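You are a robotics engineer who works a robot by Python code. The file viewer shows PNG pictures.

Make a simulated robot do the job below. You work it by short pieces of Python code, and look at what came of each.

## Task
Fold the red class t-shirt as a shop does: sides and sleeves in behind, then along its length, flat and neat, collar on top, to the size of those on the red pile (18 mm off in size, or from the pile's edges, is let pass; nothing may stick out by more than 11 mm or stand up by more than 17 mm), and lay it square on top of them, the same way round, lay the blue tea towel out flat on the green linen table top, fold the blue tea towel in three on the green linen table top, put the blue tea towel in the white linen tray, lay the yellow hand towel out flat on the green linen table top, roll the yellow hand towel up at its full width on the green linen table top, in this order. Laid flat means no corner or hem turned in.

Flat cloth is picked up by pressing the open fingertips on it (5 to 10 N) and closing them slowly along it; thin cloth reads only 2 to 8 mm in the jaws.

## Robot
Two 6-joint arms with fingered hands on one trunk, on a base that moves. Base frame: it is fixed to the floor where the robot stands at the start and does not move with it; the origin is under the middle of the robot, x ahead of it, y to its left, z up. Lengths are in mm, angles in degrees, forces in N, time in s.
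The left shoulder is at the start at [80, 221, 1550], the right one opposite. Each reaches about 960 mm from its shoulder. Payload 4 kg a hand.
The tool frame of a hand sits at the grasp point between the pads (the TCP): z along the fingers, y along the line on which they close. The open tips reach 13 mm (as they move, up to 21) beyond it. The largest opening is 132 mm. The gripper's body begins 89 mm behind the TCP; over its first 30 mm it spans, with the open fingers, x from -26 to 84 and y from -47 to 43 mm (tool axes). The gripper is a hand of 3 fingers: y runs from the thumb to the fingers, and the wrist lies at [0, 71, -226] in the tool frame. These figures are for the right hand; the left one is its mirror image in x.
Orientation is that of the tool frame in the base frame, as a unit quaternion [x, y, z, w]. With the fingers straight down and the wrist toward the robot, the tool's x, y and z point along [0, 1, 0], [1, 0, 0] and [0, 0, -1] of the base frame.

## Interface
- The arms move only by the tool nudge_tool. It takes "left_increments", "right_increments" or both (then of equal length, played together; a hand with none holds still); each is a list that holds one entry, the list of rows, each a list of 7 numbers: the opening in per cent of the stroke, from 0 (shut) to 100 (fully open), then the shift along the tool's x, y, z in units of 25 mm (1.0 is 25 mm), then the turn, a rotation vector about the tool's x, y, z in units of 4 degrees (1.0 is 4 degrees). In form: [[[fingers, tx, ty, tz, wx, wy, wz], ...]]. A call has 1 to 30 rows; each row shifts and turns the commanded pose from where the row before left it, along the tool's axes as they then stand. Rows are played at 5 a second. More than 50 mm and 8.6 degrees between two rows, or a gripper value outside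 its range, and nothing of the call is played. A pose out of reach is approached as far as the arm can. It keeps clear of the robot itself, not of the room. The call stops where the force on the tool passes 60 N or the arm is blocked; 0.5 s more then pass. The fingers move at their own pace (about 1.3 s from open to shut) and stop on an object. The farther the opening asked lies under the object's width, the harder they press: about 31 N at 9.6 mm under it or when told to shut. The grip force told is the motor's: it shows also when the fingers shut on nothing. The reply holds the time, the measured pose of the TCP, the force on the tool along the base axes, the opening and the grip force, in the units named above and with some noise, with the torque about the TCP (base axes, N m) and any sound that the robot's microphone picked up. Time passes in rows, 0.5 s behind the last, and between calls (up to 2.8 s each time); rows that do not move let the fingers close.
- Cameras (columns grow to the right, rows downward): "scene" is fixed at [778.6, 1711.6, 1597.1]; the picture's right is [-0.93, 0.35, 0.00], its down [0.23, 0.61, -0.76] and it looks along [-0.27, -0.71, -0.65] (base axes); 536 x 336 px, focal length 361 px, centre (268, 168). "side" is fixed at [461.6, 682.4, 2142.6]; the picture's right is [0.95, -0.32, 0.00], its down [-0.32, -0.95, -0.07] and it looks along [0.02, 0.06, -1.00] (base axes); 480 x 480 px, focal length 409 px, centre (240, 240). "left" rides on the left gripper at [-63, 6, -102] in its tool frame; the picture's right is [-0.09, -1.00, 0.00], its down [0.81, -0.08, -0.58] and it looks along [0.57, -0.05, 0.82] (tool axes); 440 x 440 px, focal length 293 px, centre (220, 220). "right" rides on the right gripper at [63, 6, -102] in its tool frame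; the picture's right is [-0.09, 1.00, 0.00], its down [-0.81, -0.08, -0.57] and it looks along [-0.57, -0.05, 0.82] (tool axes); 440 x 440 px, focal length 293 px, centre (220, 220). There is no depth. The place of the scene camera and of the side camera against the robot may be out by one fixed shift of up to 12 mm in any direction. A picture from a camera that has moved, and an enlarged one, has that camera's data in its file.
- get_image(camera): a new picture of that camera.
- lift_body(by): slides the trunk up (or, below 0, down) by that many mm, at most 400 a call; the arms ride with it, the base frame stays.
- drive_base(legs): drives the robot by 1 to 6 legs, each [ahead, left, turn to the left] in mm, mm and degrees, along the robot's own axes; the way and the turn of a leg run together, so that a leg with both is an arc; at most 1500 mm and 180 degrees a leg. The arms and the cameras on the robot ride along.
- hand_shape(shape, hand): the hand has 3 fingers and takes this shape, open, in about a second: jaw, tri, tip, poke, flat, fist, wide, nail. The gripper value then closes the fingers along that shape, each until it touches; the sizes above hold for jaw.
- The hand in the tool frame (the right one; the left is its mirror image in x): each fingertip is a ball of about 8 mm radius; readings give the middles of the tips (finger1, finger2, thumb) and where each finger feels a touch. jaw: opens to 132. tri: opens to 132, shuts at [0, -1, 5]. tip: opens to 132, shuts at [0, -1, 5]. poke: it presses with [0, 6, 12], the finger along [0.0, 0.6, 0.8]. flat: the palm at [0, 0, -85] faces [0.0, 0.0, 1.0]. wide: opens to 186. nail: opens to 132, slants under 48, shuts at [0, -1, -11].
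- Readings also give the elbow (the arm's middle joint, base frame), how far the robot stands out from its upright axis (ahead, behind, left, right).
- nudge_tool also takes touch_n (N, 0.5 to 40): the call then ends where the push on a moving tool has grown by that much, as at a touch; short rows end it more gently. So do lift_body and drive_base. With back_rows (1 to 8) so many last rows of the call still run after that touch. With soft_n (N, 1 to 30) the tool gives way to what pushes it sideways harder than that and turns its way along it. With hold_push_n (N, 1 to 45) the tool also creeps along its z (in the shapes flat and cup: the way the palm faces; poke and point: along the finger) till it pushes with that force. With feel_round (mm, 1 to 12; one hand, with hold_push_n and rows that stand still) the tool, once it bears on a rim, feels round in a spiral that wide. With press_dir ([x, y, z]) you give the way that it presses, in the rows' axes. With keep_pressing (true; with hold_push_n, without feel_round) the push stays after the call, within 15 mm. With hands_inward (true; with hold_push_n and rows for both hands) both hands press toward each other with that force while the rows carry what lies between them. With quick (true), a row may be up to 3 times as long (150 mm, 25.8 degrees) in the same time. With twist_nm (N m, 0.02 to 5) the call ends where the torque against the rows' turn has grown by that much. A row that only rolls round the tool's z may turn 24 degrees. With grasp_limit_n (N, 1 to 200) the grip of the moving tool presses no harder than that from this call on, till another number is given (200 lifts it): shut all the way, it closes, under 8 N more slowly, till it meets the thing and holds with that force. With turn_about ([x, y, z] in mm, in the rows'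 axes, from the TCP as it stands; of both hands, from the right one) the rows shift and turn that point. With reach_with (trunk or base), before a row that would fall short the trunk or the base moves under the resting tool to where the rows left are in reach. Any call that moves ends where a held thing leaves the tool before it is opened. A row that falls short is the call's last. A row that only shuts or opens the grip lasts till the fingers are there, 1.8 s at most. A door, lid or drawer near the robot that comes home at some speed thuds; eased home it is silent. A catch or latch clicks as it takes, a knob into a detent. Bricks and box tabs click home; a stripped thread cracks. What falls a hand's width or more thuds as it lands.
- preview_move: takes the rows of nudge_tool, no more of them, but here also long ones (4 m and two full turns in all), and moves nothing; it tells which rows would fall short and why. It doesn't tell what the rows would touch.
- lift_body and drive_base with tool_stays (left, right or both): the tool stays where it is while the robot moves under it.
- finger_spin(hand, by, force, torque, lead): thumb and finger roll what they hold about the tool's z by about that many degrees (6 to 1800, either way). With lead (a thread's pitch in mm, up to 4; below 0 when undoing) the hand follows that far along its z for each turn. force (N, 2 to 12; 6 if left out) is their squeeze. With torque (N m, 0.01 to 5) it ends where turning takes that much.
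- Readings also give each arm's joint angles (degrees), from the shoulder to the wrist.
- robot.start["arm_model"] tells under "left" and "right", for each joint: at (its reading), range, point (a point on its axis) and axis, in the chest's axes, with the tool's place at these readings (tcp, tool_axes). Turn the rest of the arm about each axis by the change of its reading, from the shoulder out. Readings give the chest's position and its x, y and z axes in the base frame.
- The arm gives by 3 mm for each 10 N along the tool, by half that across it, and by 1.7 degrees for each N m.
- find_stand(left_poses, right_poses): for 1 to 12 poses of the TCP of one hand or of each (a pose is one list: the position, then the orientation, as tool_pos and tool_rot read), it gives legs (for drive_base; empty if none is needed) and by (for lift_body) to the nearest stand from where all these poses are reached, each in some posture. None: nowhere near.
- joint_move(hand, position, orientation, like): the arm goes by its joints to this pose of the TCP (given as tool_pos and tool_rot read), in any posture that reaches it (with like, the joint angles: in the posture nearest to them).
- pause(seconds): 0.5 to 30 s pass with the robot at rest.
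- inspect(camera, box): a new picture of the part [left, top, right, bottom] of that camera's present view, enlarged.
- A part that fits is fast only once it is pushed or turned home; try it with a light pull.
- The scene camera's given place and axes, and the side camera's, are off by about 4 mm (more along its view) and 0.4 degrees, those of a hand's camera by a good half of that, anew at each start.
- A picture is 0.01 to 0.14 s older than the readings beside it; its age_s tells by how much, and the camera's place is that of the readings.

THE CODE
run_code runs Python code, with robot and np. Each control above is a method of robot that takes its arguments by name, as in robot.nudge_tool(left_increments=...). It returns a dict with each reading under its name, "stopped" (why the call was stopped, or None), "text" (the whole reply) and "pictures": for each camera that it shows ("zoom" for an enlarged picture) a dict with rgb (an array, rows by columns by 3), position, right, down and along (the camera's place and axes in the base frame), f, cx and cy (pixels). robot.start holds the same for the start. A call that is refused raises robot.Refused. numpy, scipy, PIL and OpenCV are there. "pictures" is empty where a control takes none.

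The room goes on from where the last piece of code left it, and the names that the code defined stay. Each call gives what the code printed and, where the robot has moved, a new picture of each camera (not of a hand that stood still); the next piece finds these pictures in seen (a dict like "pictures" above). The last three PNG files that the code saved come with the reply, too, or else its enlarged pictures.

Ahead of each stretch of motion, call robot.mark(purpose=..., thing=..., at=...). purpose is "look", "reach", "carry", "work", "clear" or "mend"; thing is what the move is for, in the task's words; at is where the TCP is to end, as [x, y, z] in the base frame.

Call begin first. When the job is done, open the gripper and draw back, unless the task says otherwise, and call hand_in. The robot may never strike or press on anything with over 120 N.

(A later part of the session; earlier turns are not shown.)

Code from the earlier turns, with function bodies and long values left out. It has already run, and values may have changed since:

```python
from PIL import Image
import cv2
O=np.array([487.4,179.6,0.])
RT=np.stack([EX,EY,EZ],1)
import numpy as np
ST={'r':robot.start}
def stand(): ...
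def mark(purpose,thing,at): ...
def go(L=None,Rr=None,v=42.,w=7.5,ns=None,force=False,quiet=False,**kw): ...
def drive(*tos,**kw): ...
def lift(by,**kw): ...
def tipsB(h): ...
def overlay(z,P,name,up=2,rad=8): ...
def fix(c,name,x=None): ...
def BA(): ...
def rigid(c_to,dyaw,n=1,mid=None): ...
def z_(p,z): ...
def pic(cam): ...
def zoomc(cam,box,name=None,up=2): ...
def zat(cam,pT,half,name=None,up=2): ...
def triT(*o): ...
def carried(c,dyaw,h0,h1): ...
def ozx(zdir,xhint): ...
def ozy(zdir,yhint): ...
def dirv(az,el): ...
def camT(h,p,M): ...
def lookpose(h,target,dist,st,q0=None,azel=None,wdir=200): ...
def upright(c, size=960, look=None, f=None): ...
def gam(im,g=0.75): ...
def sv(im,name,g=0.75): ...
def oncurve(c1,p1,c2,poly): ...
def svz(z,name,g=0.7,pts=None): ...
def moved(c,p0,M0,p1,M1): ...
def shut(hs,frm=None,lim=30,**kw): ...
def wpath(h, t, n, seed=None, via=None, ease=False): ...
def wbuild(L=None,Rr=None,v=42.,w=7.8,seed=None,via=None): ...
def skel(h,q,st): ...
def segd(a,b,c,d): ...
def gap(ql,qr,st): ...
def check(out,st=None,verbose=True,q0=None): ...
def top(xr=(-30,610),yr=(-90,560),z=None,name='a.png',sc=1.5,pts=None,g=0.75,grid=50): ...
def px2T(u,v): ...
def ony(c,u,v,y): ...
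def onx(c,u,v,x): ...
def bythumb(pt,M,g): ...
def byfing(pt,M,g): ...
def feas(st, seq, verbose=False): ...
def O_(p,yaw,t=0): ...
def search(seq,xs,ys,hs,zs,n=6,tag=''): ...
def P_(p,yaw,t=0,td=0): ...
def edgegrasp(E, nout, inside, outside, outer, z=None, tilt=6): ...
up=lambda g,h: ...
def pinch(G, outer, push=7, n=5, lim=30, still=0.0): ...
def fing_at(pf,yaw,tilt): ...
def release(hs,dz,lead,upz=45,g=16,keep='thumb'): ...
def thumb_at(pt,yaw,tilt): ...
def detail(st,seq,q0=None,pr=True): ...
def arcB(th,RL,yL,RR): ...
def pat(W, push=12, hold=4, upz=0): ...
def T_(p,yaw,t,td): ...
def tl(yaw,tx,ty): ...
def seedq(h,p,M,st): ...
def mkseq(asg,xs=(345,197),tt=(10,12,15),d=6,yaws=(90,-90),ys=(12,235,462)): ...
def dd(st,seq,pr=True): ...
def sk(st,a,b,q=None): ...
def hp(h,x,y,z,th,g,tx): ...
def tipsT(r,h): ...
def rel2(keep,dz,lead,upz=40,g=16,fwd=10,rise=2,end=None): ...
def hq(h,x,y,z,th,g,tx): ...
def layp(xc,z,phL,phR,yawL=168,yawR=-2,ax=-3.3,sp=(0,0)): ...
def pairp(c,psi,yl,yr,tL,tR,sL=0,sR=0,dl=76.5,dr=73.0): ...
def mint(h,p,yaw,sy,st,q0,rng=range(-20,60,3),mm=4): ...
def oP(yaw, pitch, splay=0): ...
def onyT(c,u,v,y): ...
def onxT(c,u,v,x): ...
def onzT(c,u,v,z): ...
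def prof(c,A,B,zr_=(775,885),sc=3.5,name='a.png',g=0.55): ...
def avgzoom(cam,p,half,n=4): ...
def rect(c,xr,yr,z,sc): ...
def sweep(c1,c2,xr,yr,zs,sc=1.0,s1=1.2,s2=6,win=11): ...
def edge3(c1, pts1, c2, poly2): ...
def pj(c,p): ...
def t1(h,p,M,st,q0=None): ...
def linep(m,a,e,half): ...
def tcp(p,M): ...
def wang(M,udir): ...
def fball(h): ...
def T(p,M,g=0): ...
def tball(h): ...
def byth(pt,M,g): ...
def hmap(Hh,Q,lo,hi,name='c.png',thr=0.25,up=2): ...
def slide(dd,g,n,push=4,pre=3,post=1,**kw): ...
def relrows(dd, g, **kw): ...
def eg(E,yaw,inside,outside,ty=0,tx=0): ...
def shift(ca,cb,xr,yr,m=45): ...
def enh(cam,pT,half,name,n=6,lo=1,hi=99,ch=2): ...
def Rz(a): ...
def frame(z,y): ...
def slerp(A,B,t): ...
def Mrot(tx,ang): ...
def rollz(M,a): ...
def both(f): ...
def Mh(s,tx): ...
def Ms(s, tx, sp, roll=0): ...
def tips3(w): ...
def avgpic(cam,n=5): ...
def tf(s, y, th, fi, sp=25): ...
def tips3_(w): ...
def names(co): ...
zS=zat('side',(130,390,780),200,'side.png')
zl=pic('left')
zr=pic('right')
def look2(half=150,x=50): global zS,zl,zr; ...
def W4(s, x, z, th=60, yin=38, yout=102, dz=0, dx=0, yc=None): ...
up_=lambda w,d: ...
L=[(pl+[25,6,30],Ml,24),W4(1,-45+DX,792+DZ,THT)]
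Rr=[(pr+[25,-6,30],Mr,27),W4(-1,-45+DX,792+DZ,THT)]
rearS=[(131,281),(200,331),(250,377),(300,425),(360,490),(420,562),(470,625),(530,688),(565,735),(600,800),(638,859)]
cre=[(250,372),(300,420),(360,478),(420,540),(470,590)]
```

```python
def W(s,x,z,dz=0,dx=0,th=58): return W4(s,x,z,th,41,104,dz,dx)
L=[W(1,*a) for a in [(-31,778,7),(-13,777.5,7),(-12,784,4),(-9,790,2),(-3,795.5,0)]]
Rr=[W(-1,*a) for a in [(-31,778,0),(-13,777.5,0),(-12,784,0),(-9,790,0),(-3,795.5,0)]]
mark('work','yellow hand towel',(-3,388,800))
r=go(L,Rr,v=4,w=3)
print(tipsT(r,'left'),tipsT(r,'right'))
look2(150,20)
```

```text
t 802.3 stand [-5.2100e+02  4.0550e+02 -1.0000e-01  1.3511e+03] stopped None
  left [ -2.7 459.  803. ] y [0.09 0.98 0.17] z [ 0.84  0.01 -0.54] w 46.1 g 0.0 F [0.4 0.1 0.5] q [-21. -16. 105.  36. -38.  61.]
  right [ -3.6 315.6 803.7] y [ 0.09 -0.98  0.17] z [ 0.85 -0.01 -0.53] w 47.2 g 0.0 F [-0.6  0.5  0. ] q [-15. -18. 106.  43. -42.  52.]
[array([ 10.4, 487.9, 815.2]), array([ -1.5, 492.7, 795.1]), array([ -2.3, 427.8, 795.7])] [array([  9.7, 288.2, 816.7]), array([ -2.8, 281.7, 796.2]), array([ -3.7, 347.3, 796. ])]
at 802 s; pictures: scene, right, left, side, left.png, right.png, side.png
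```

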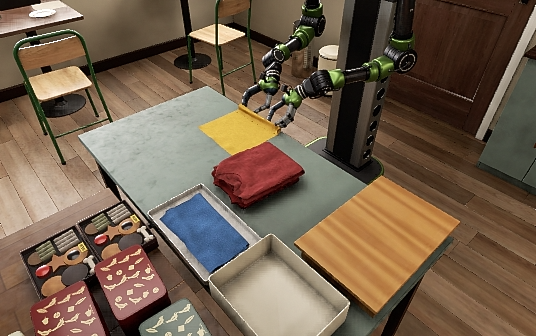

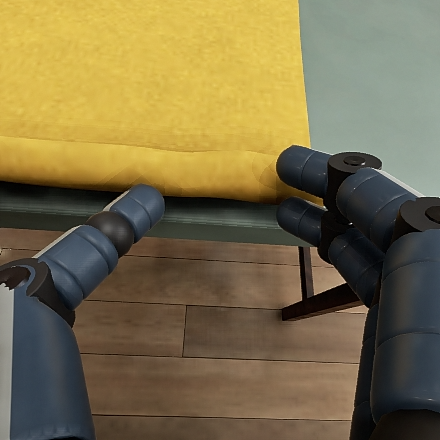

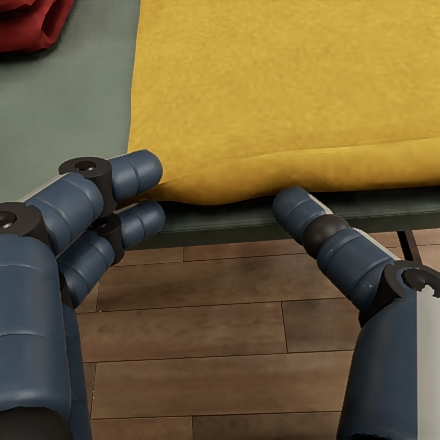

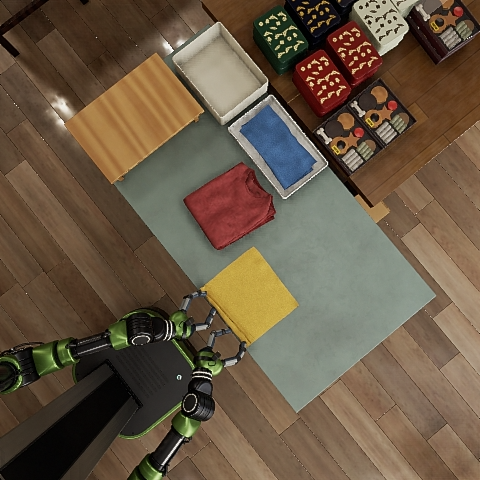

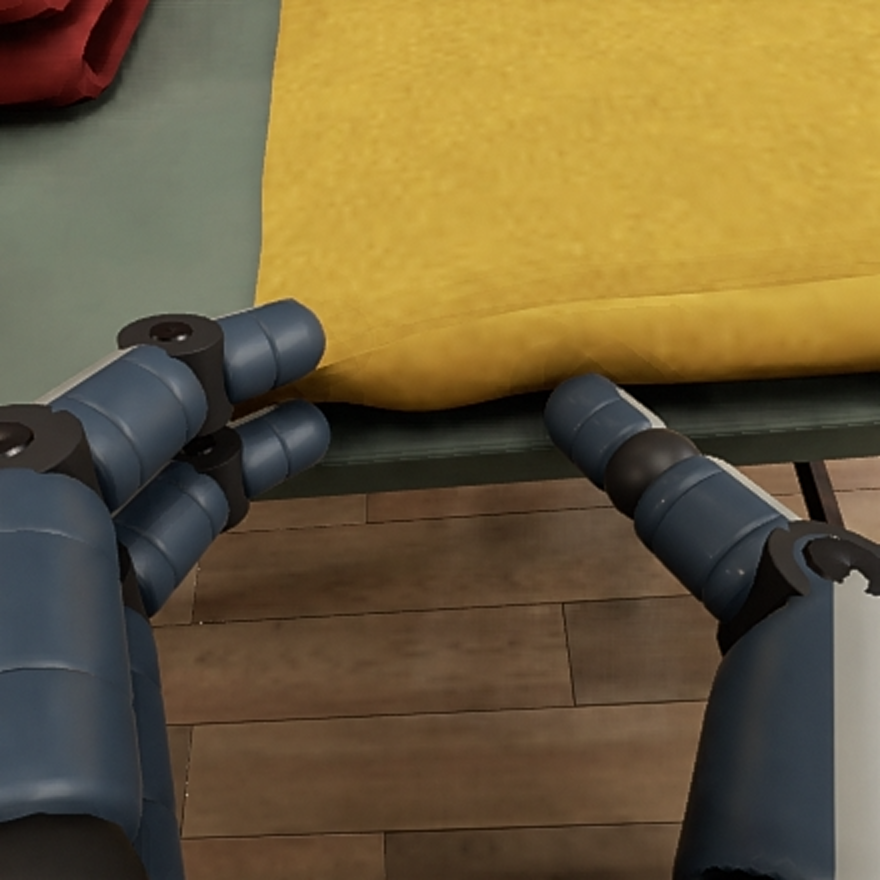

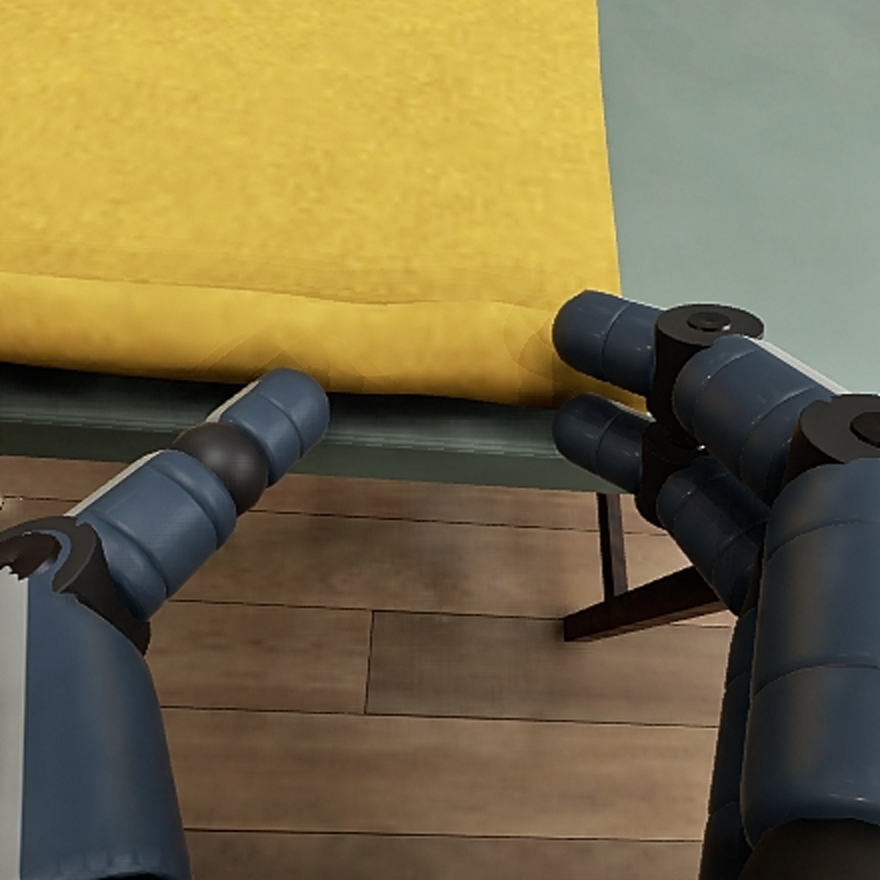

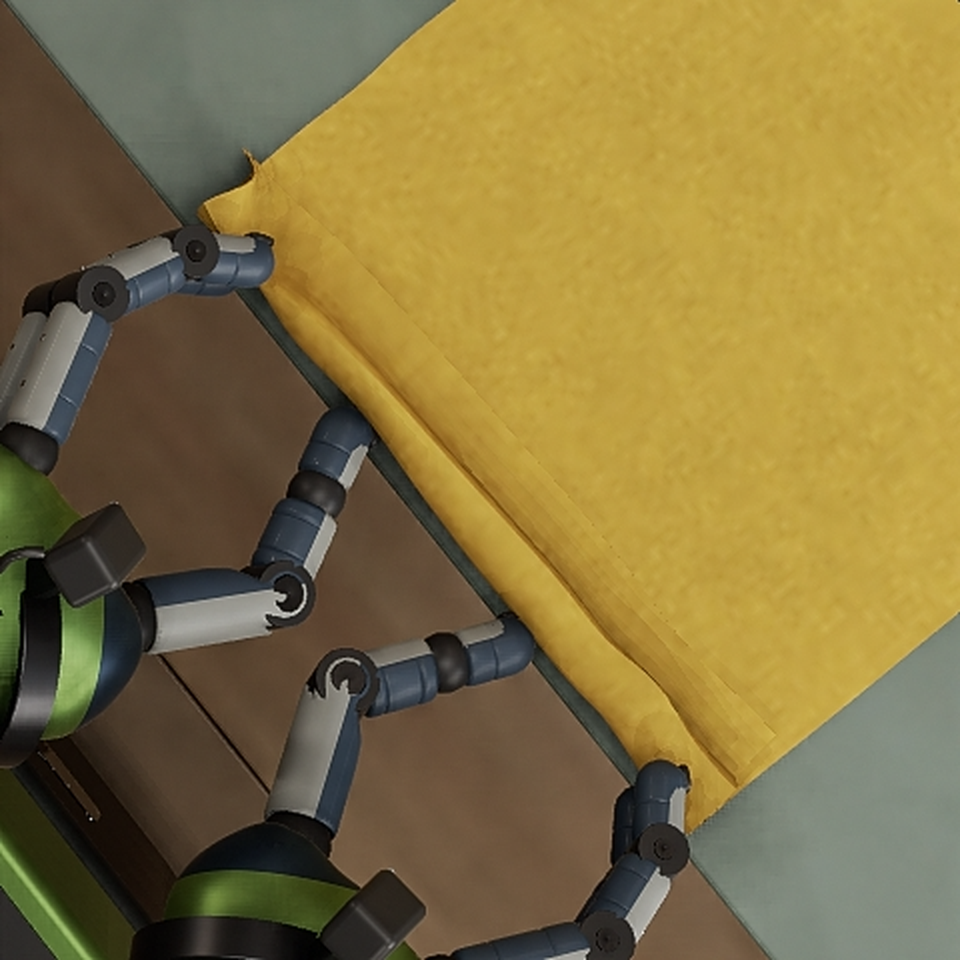

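```python
frontS=[(300,300),(350,350),(400,400),(470,475),(540,555),(610,640),(660,690),(700,752),(738,788)]
rearS=[(262,292),(290,338),(350,400),(400,468),(460,550),(510,615),(570,685),(630,752),(688,832)]
print('front')
for o in edge3(zl,[(400,332),(480,315),(580,301),(700,290),(800,281),(870,275)],zS,frontS): print(o)
for o in edge3(zr,[(5,272),(100,280),(200,288),(350,303),(480,302),(545,313)],zS,frontS): print(o)
print('rear')
for o in edge3(zl,[(340,403),(420,411),(520,393),(650,383),(800,378)],zS,rearS): print(o)
for o in edge3(zr,[(5,362),(150,378),(350,392),(450,398),(540,409)],zS,rearS): print(o)
for uv in [(250,152),(330,232),(440,358),(570,500),(690,650),(775,738)]: print('hem',onzT(zS,*uv,783))
zs=zat('scene',(10,440,790),90,'zs.png')
```

```text
front
(array([ 13. , 467.2, 807.4]), [0.1, 0.1])
(array([ 14.9, 450.4, 808.1]), [0.0, 0.0])
(array([ 17.3, 429.4, 806.7]), [0.0, 0.0])
(array([ 19.2, 403.7, 804.1]), [0.1, 0.1])
(array([ 20.1, 382.9, 802.9]), [0.1, 0.1])
(array([ 20.8, 367.9, 801.9]), [0.0, 0.0])
(array([ 19.2, 406.9, 807. ]), [0.0, 0.0])
(array([ 20.2, 388.9, 805.7]), [0.0, 0.0])
(array([ 21.1, 369. , 804.7]), [0.0, 0.0])
(array([ 21.7, 337.2, 803.3]), [0.0, 0.0])
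(array([ 24.4, 308.6, 804.2]), [0.1, 0.1])
(array([ 22.8, 293.8, 804.3]), [0.1, 0.1])
rear
(array([  3.3, 481.2, 796.9]), [1.2, 1.2])
(array([  1.6, 465.2, 792.6]), [0.0, 0.0])
(array([  3.6, 442.5, 793.7]), [0.1, 0.1])
(array([  3.4, 414.4, 794. ]), [0.1, 0.1])
(array([  2.1, 383. , 793.3]), [0.1, 0.1])
(array([  3.4, 407.1, 797.6]), [0.0, 0.0])
(array([  2.3, 377.5, 797.7]), [0.0, 0.0])
(array([  2.7, 335.5, 797.6]), [0.1, 0.1])
(array([  3.7, 313.9, 796.4]), [0.1, 0.1])
(array([  4. , 293.2, 793.9]), [0.2, 0.2])
hem [ 26.5 516.6 783. ]
hem [ 30.5 481.3 783. ]
hem [ 33.  429.2 783. ]
hem [ 37.1 369.4 783. ]
hem [ 37.4 310.  783. ]
hem [ 41.  272.4 783. ]
at 802 s; pictures: zs.png
```

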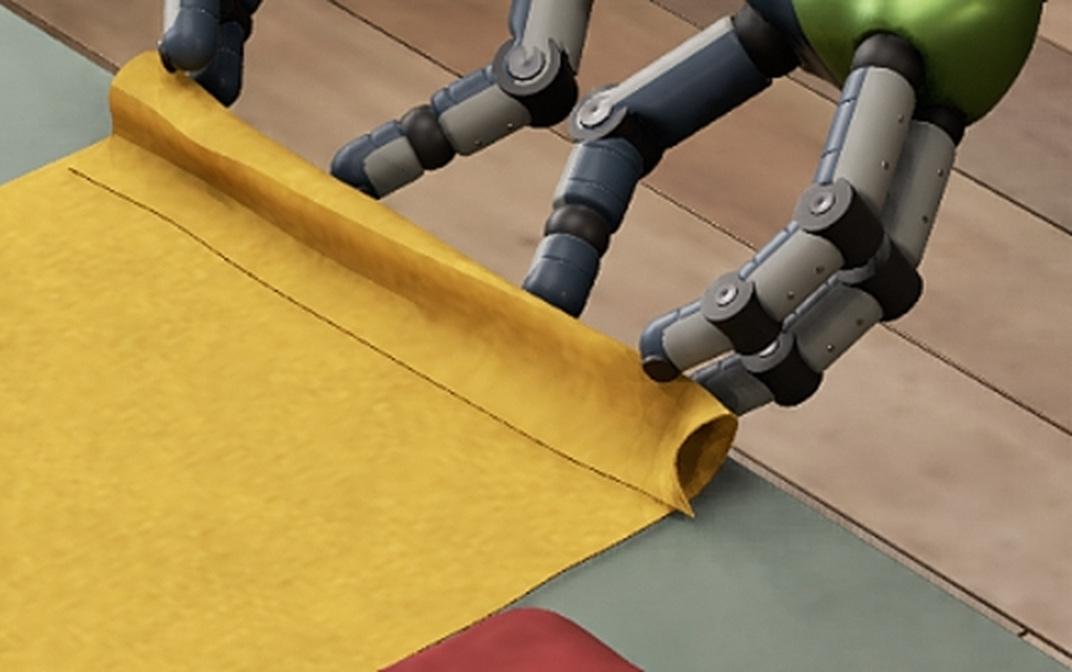

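```python
path=[(4,801.5),(15,806),(28,807)]
L=[W(1,*a) for a in path]; Rr=[W(-1,*a) for a in path]
mark('work','yellow hand towel',(28,388,812))
r=go(L,Rr,v=4,w=3)
def look3(x,half=150):
    global zl,zr,zS,zs
    zl=pic('left'); zr=pic('right')
    zS=zat('side',(x,390,780),half,'side.png'); zs=zat('scene',(x,410,790),90,'zs.png')
    im=np.hstack([cv2.resize(z_['rgb'],None,fx=2,fy=2,interpolation=cv2.INTER_CUBIC)[:620] for z_ in (zl,zr)]); Image.fromarray(im).save('hands.png')
look3(30)
```

```text
t 804.8 stand [-5.2110e+02  4.0560e+02 -1.0000e-01  1.3518e+03] stopped None
  left [ 25.3 458.8 812.6] y [0.09 0.98 0.17] z [ 0.85  0.01 -0.53] w 46.1 g 0.1 F [-0.1  0.4  0. ] q [-19. -13. 104.  37. -41.  60.]
  right [ 27.4 318.6 813.1] y [ 0.09 -0.98  0.17] z [ 0.85 -0.01 -0.53] w 47.2 g 0.0 F [-0.8 -0.2  1. ] q [-14. -14. 105.  41. -45.  54.]
at 805 s; pictures: scene, right, left, side, side.png, zs.png, hands.png
```

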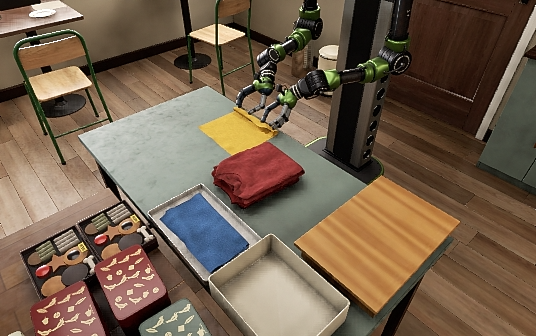

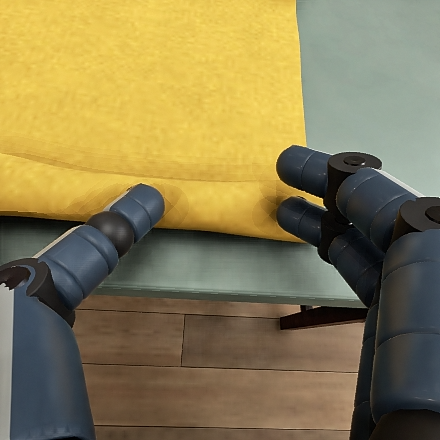

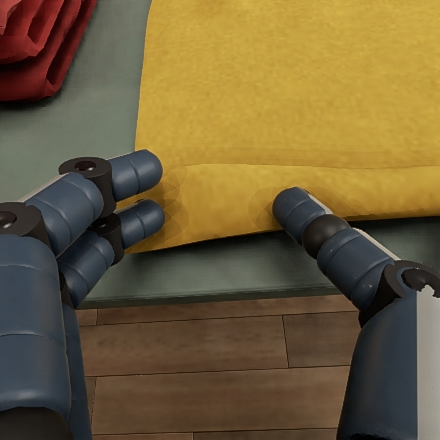

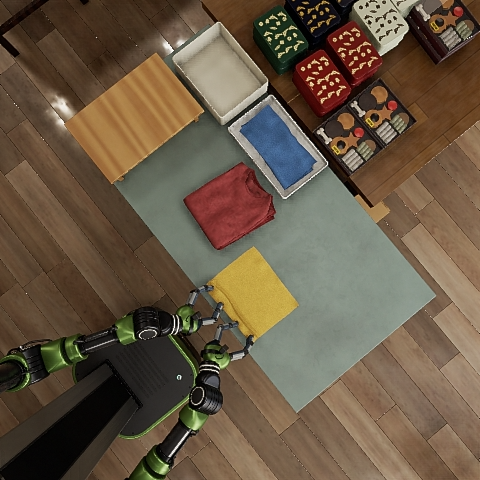

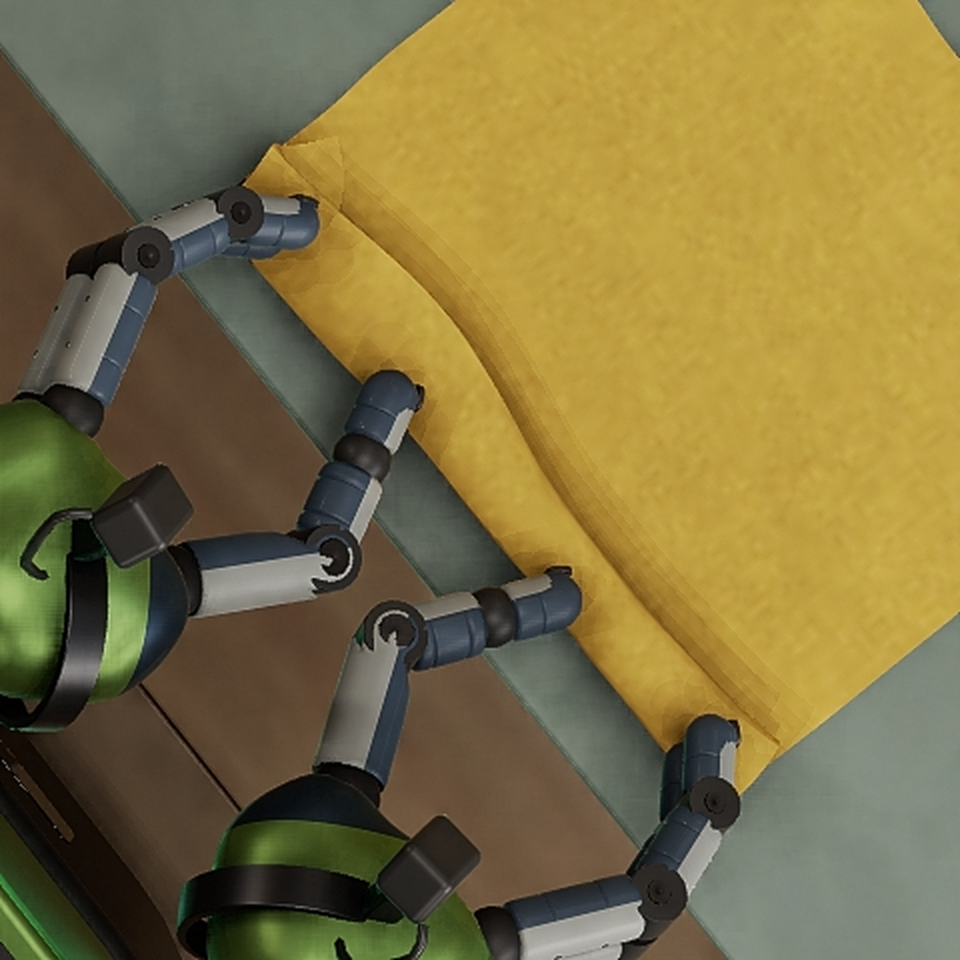

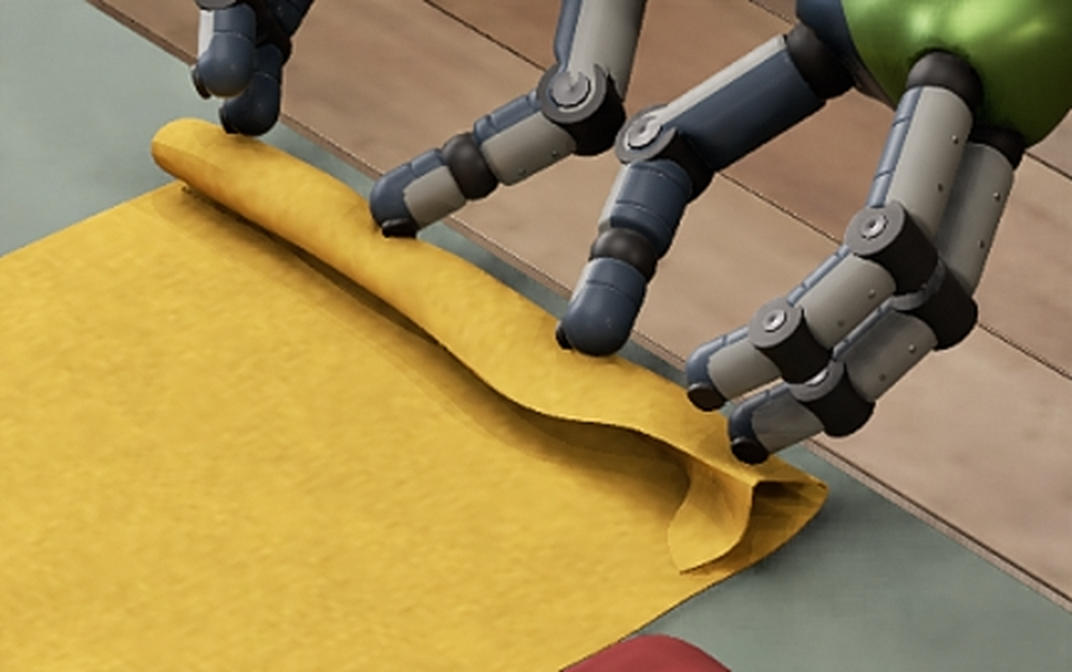

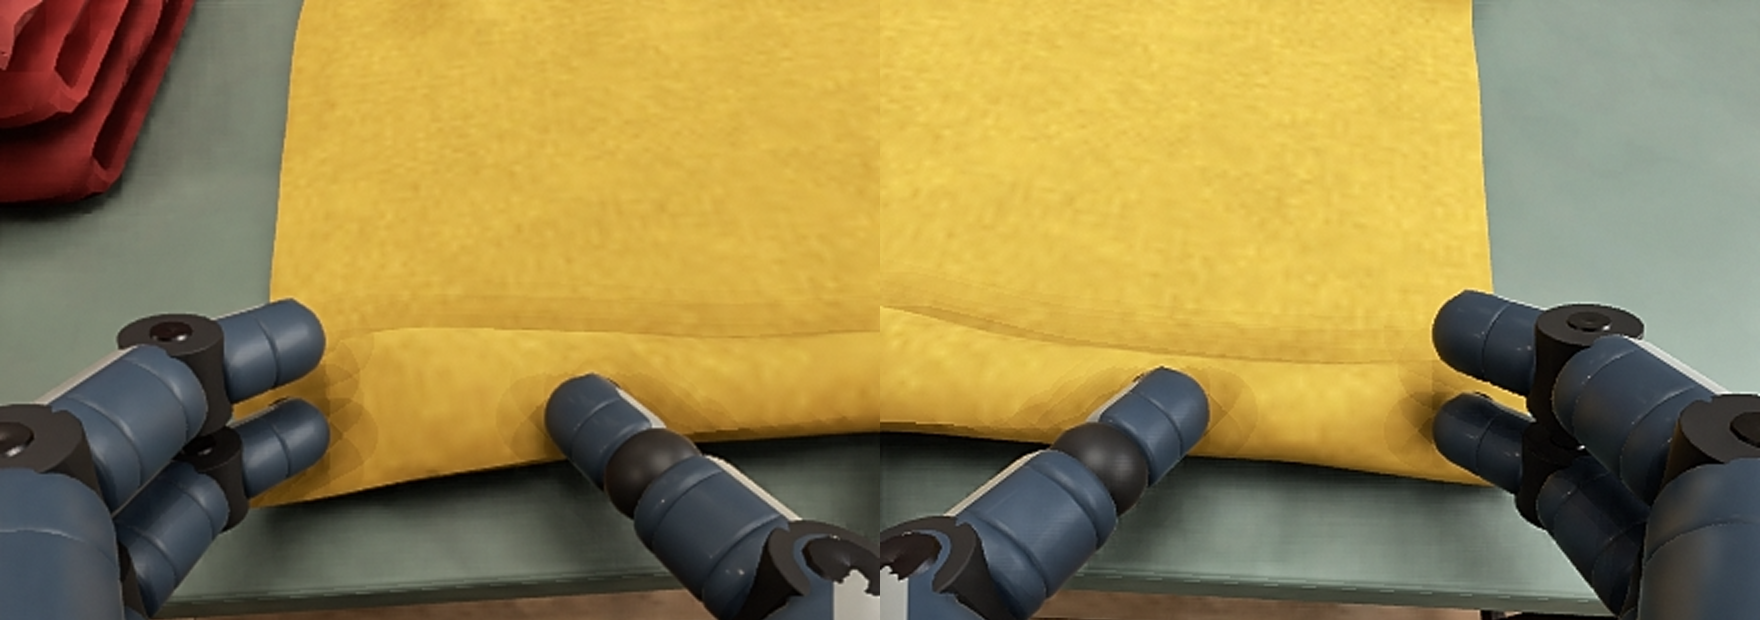

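```python
L=[W(1,*a) for a in [(38,805.5,-1),(48,803,-1)]]; Rr=[W(-1,*a) for a in [(38,805,0),(48,802.5,0)]]
mark('work','yellow hand towel',(48,388,808))
r=go(L,Rr,v=4,w=3)
print(tipsT(r,'left'),tipsT(r,'right'))
look3(45)
```

```text
t 806.8 stand [-5.2110e+02  4.0560e+02 -1.0000e-01  1.3518e+03] stopped None
  left [ 48.9 461.5 811.3] y [0.08 0.98 0.16] z [ 0.85  0.01 -0.53] w 46.1 g 0.0 F [-0.7  0.1  0.7] q [-18. -10. 100.  39. -41.  58.]
  right [ 46.8 315.1 812.5] y [ 0.08 -0.98  0.16] z [ 0.85 -0.01 -0.53] w 45.8 g 0.1 F [ 0.6 -0.   2.5] q [-13. -11. 102.  43. -45.  53.]
[array([ 61.7, 490.6, 823.3]), array([ 50., 495., 803.]), array([ 49.6, 430.2, 804.4])] [array([ 60. , 287.6, 825.2]), array([ 47.3, 281.3, 804.7]), array([ 48.3, 346.9, 805. ])]
at 807 s; pictures: scene, right, left, side, side.png, zs.png, hands.png
```

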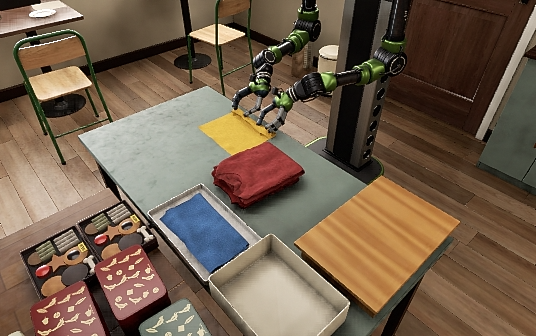

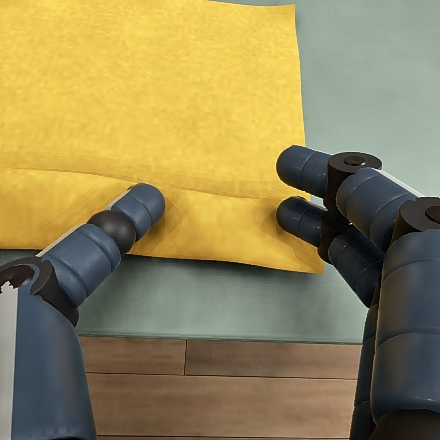

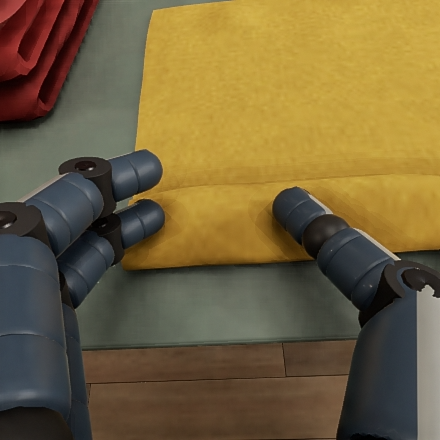

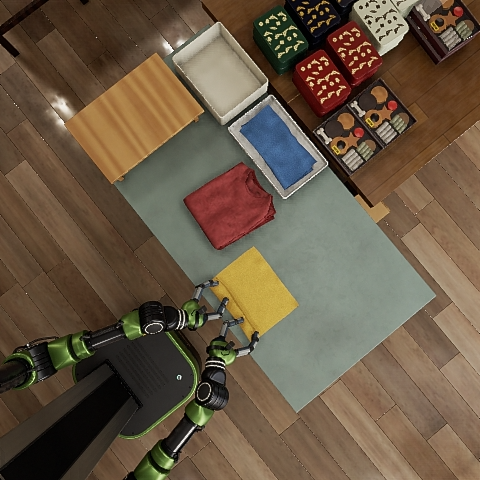

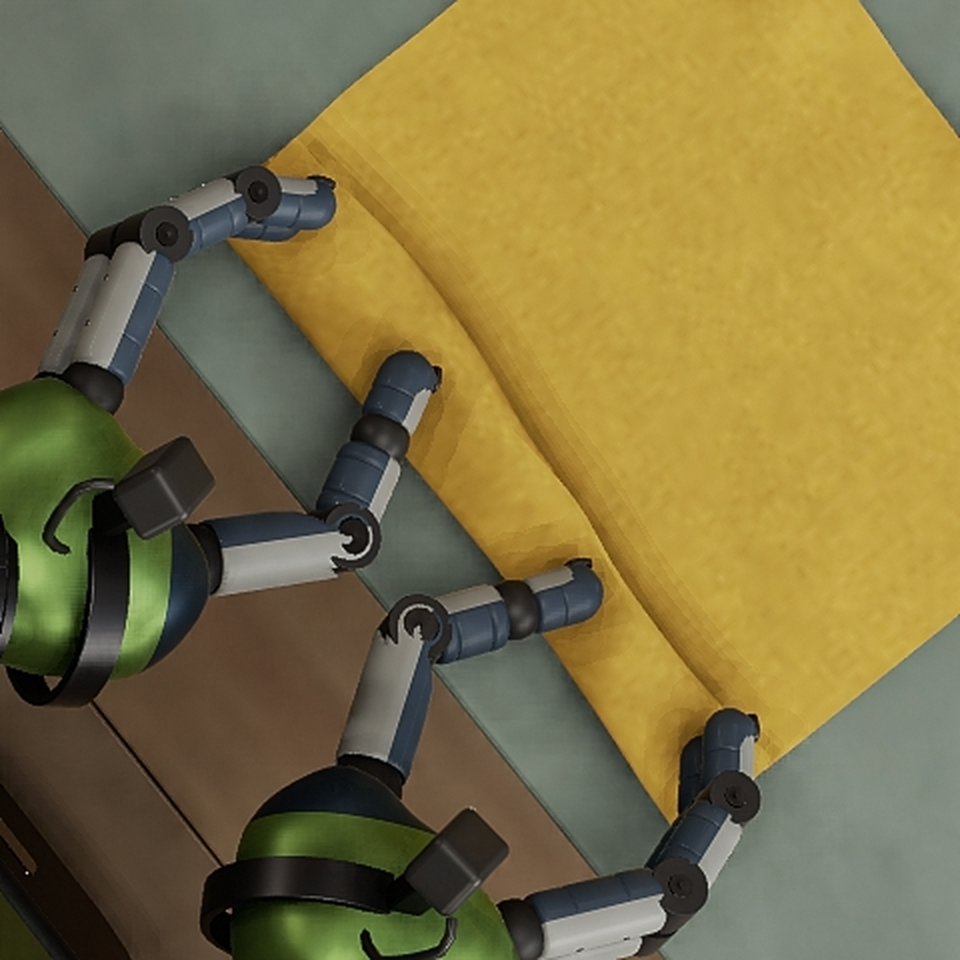

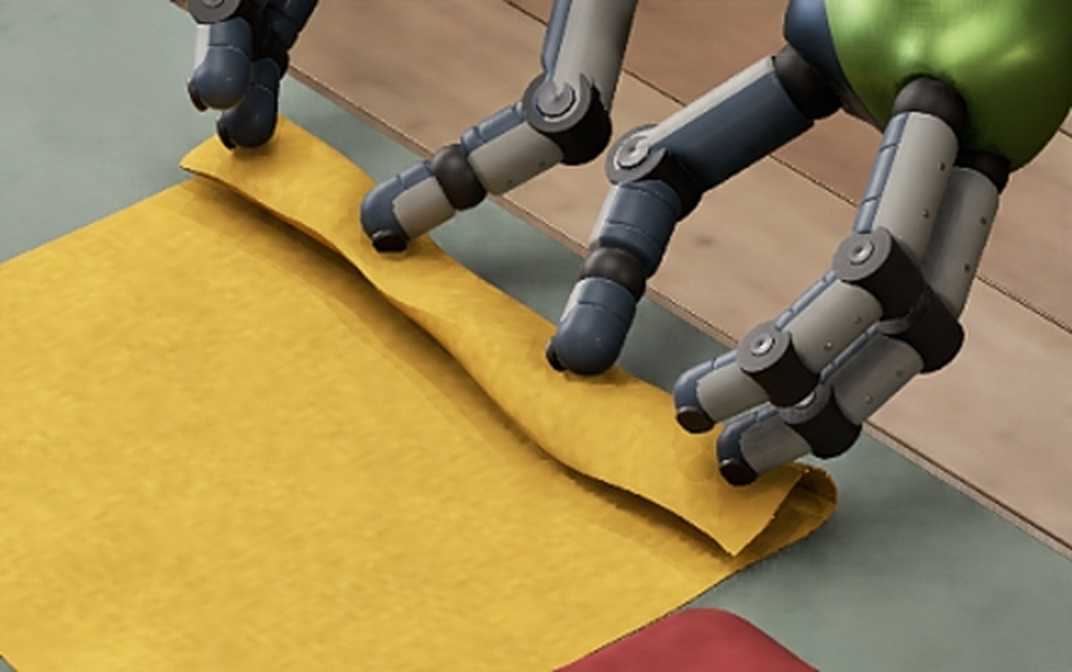

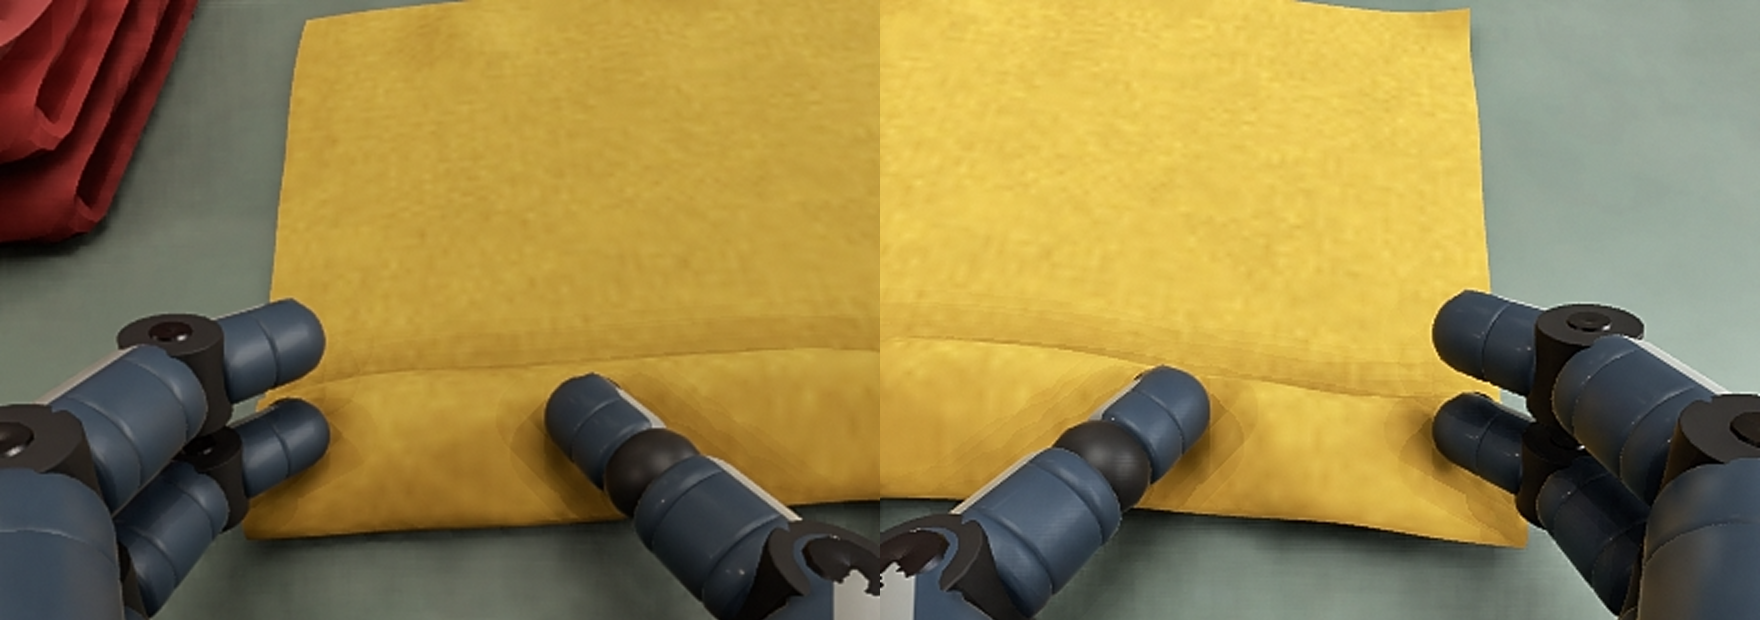

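```python
z_e=zat('scene',(45,505,790),40,'end.png')
path=[(47,810),(22,810),(11,801)]
L=[W(1,*a) for a in path]; Rr=[W(-1,*a) for a in path]
mark('reach','yellow hand towel',(11,388,808))
r=go(L,Rr,v=8,w=3)
print(tipsT(r,'left'),tipsT(r,'right'))
look3(45)
```

```text
t 808.8 stand [-5.2110e+02  4.0560e+02 -1.0000e-01  1.3518e+03] stopped None
  left [  9.6 461.  807.8] y [0.08 0.98 0.16] z [ 0.85  0.02 -0.53] w 46.1 g 0.0 F [ 0.   0.3 -0.3] q [-20. -15. 104.  36. -39.  61.]
  right [  9.5 318.8 808. ] y [ 0.08 -0.98  0.17] z [ 0.85 -0.02 -0.53] w 47.0 g 0.1 F [ 0.7  0.9 -0.1] q [-15. -16. 105.  41. -42.  54.]
[array([ 22.4, 490. , 819.8]), array([ 10.6, 494.6, 799.7]), array([ 10.2, 429.7, 800.7])] [array([ 22.8, 291.4, 821. ]), array([ 10. , 284.9, 800.6]), array([  9.7, 350.6, 800.3])]
at 809 s; pictures: scene, right, left, side, side.png, zs.png, hands.png
```

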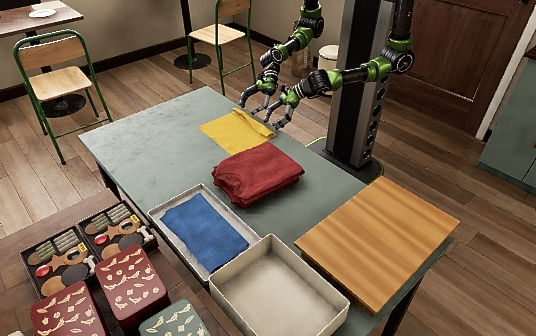

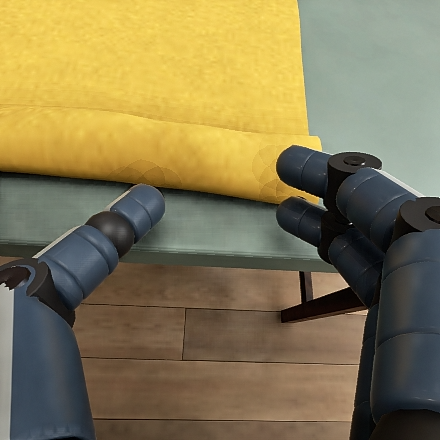

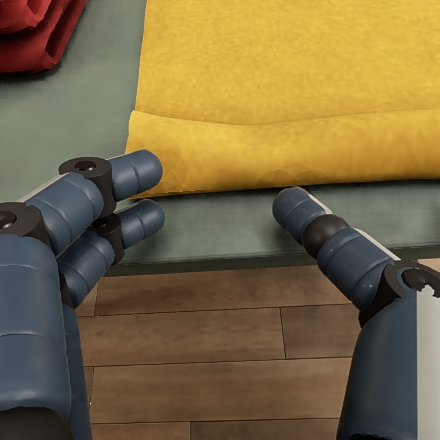

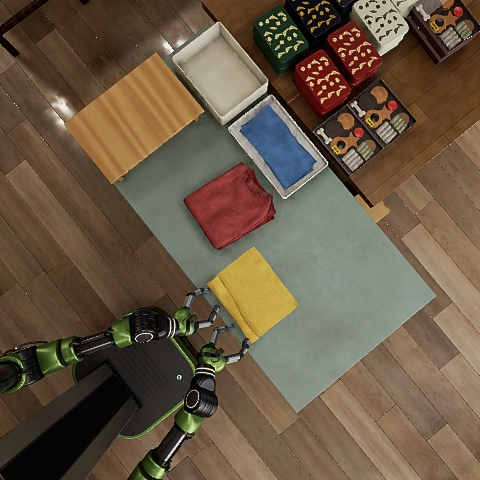

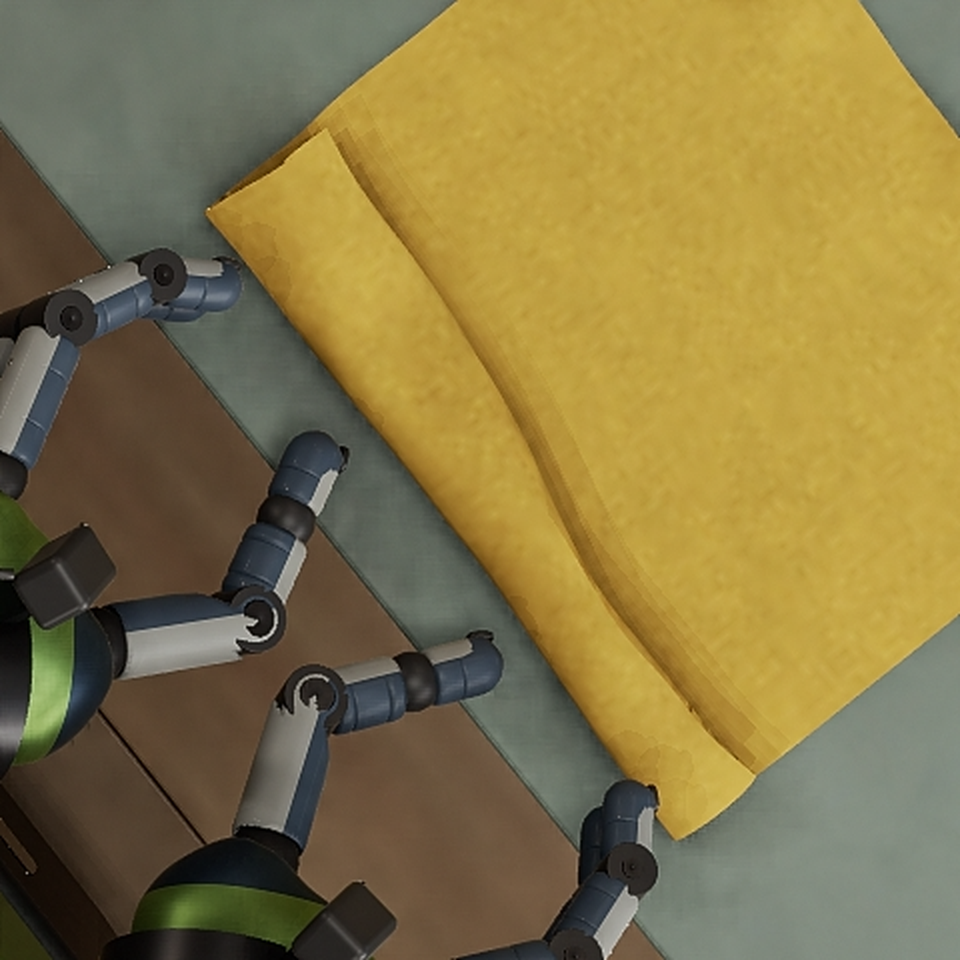

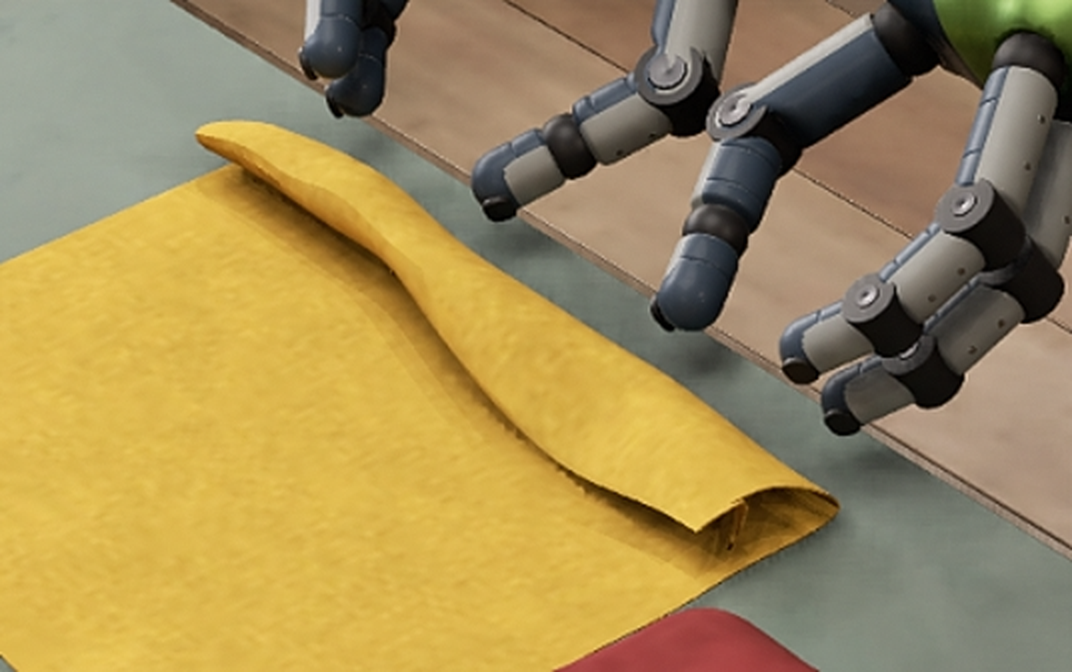

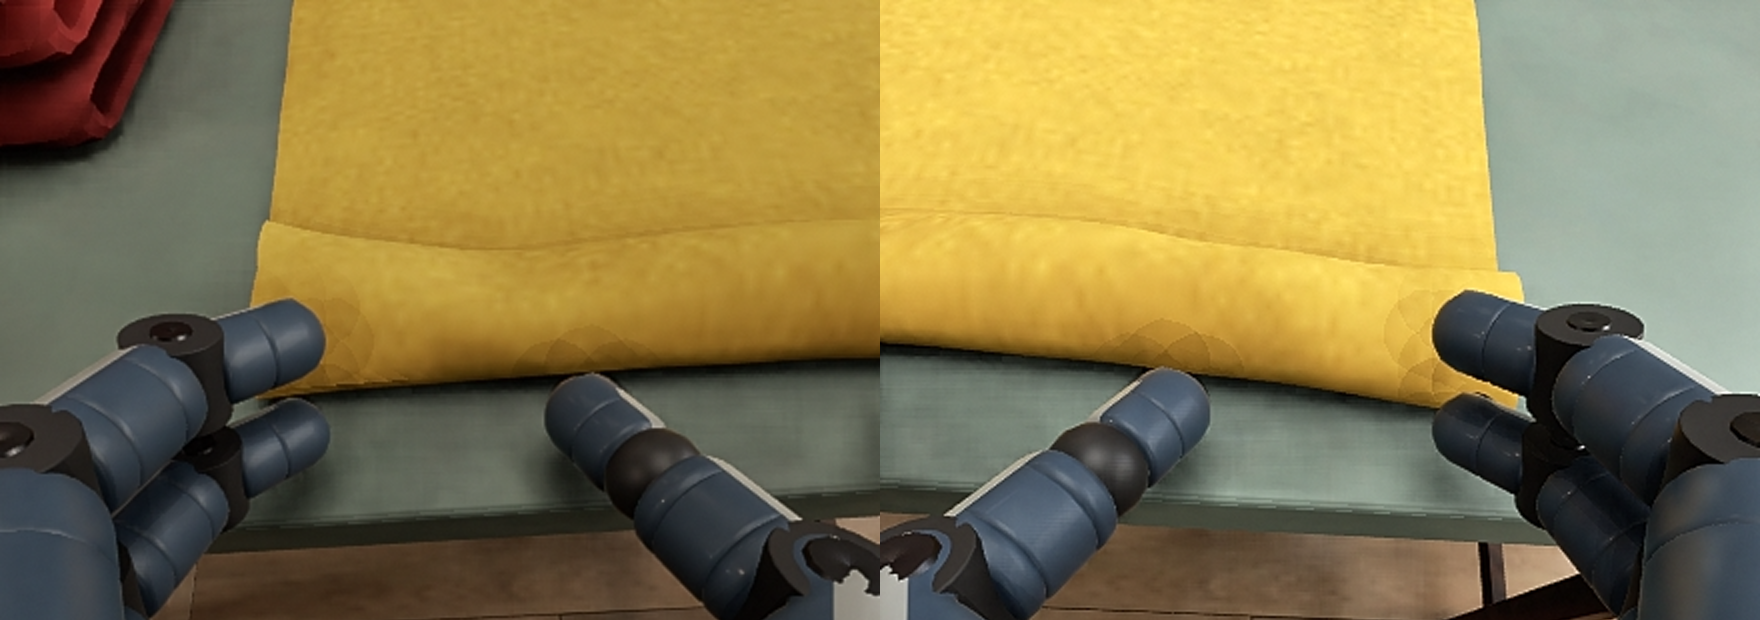

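```python
def topview(c,x0,x1,zp=790,name='top.png',y0=245,y1=535,k=4):
    ys=np.arange(y1,y0,-1/k); xs=np.arange(x1,x0,-1/k)
    Yg,Xg=np.meshgrid(ys,xs); P=np.stack([Xg,Yg,np.full_like(Xg,zp)],-1)@RT.T+O-c['position']
    d=P@c['along']; u=c['cx']+c['f']*(P@c['right'])/d; v=c['cy']+c['f']*(P@c['down'])/d
    im=cv2.remap(c['rgb'],(u-.5).astype('f4'),(v-.5).astype('f4'),cv2.INTER_CUBIC)
    for xx in range(int(np.ceil(x0/10)*10),int(x1)+1,10):
        rw=int((x1-xx)*k)
        for yy in range(260,531,30): cc=int((y1-yy)*k); cv2.line(im,(cc-4,rw),(cc+4,rw),(0,0,255),1)
        cv2.putText(im,str(xx),(2,rw+4),0,.45,(255,255,255),1)
    for yy in range(260,531,30): cv2.putText(im,str(yy),(int((y1-yy)*k)-14,12),0,.45,(255,255,255),1)
    if name: Image.fromarray(im).save(name)
    return im
def look4(x):
    global zl,zr,zS,zs
    zl=pic('left'); zr=pic('right')
    zS=zat('side',(x,390,780),140,'side.png'); zs=zat('scene',(x,410,790),90,'side.png')
    topview(zS,x-55,x+65)
    Image.fromarray(cv2.resize(zs['rgb'],None,fx=2,fy=2,interpolation=cv2.INTER_CUBIC)).save('zs.png')
    im=np.hstack([cv2.resize(z_['rgb'],None,fx=2,fy=2,interpolation=cv2.INTER_CUBIC)[100:620] for z_ in (zl,zr)]); Image.fromarray(im).save('hands.png')
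path=[(12,792),(17,790),(23,790.5),(29,795),(35,800)]
L=[W(1,*a) for a in path]; Rr=[W(-1,a[0]-1,a[1],0,-3) for a in path]
mark('work','yellow hand towel',(35,388,807))
r=go(L,Rr,v=4,w=3)
print(tipsT(r,'left'),tipsT(r,'right'))
look4(55)
```

```text
t 811.6 stand [-5.2110e+02  4.0560e+02 -1.0000e-01  1.3518e+03] stopped None
  left [ 36.6 458.6 806.1] y [0.09 0.98 0.17] z [ 0.85  0.01 -0.53] w 46.1 g 0.1 F [-0.1  0.1  0.5] q [-19. -11. 101.  37. -40.  59.]
  right [ 33.1 316.1 806.7] y [ 0.05 -0.98  0.17] z [ 0.84 -0.05 -0.53] w 45.7 g 0.1 F [-0.1  0.7  0.4] q [-15. -13. 103.  39. -42.  57.]
[array([ 49.6, 487.4, 818.6]), array([ 38. , 492.3, 798.4]), array([ 36.9, 427.5, 798.6])] [array([ 45.4, 288.3, 819.7]), array([ 32.3, 282.3, 799.3]), array([ 34.4, 347.8, 799. ])]
at 812 s; pictures: scene, right, left, side, top.png, zs.png, hands.png
```

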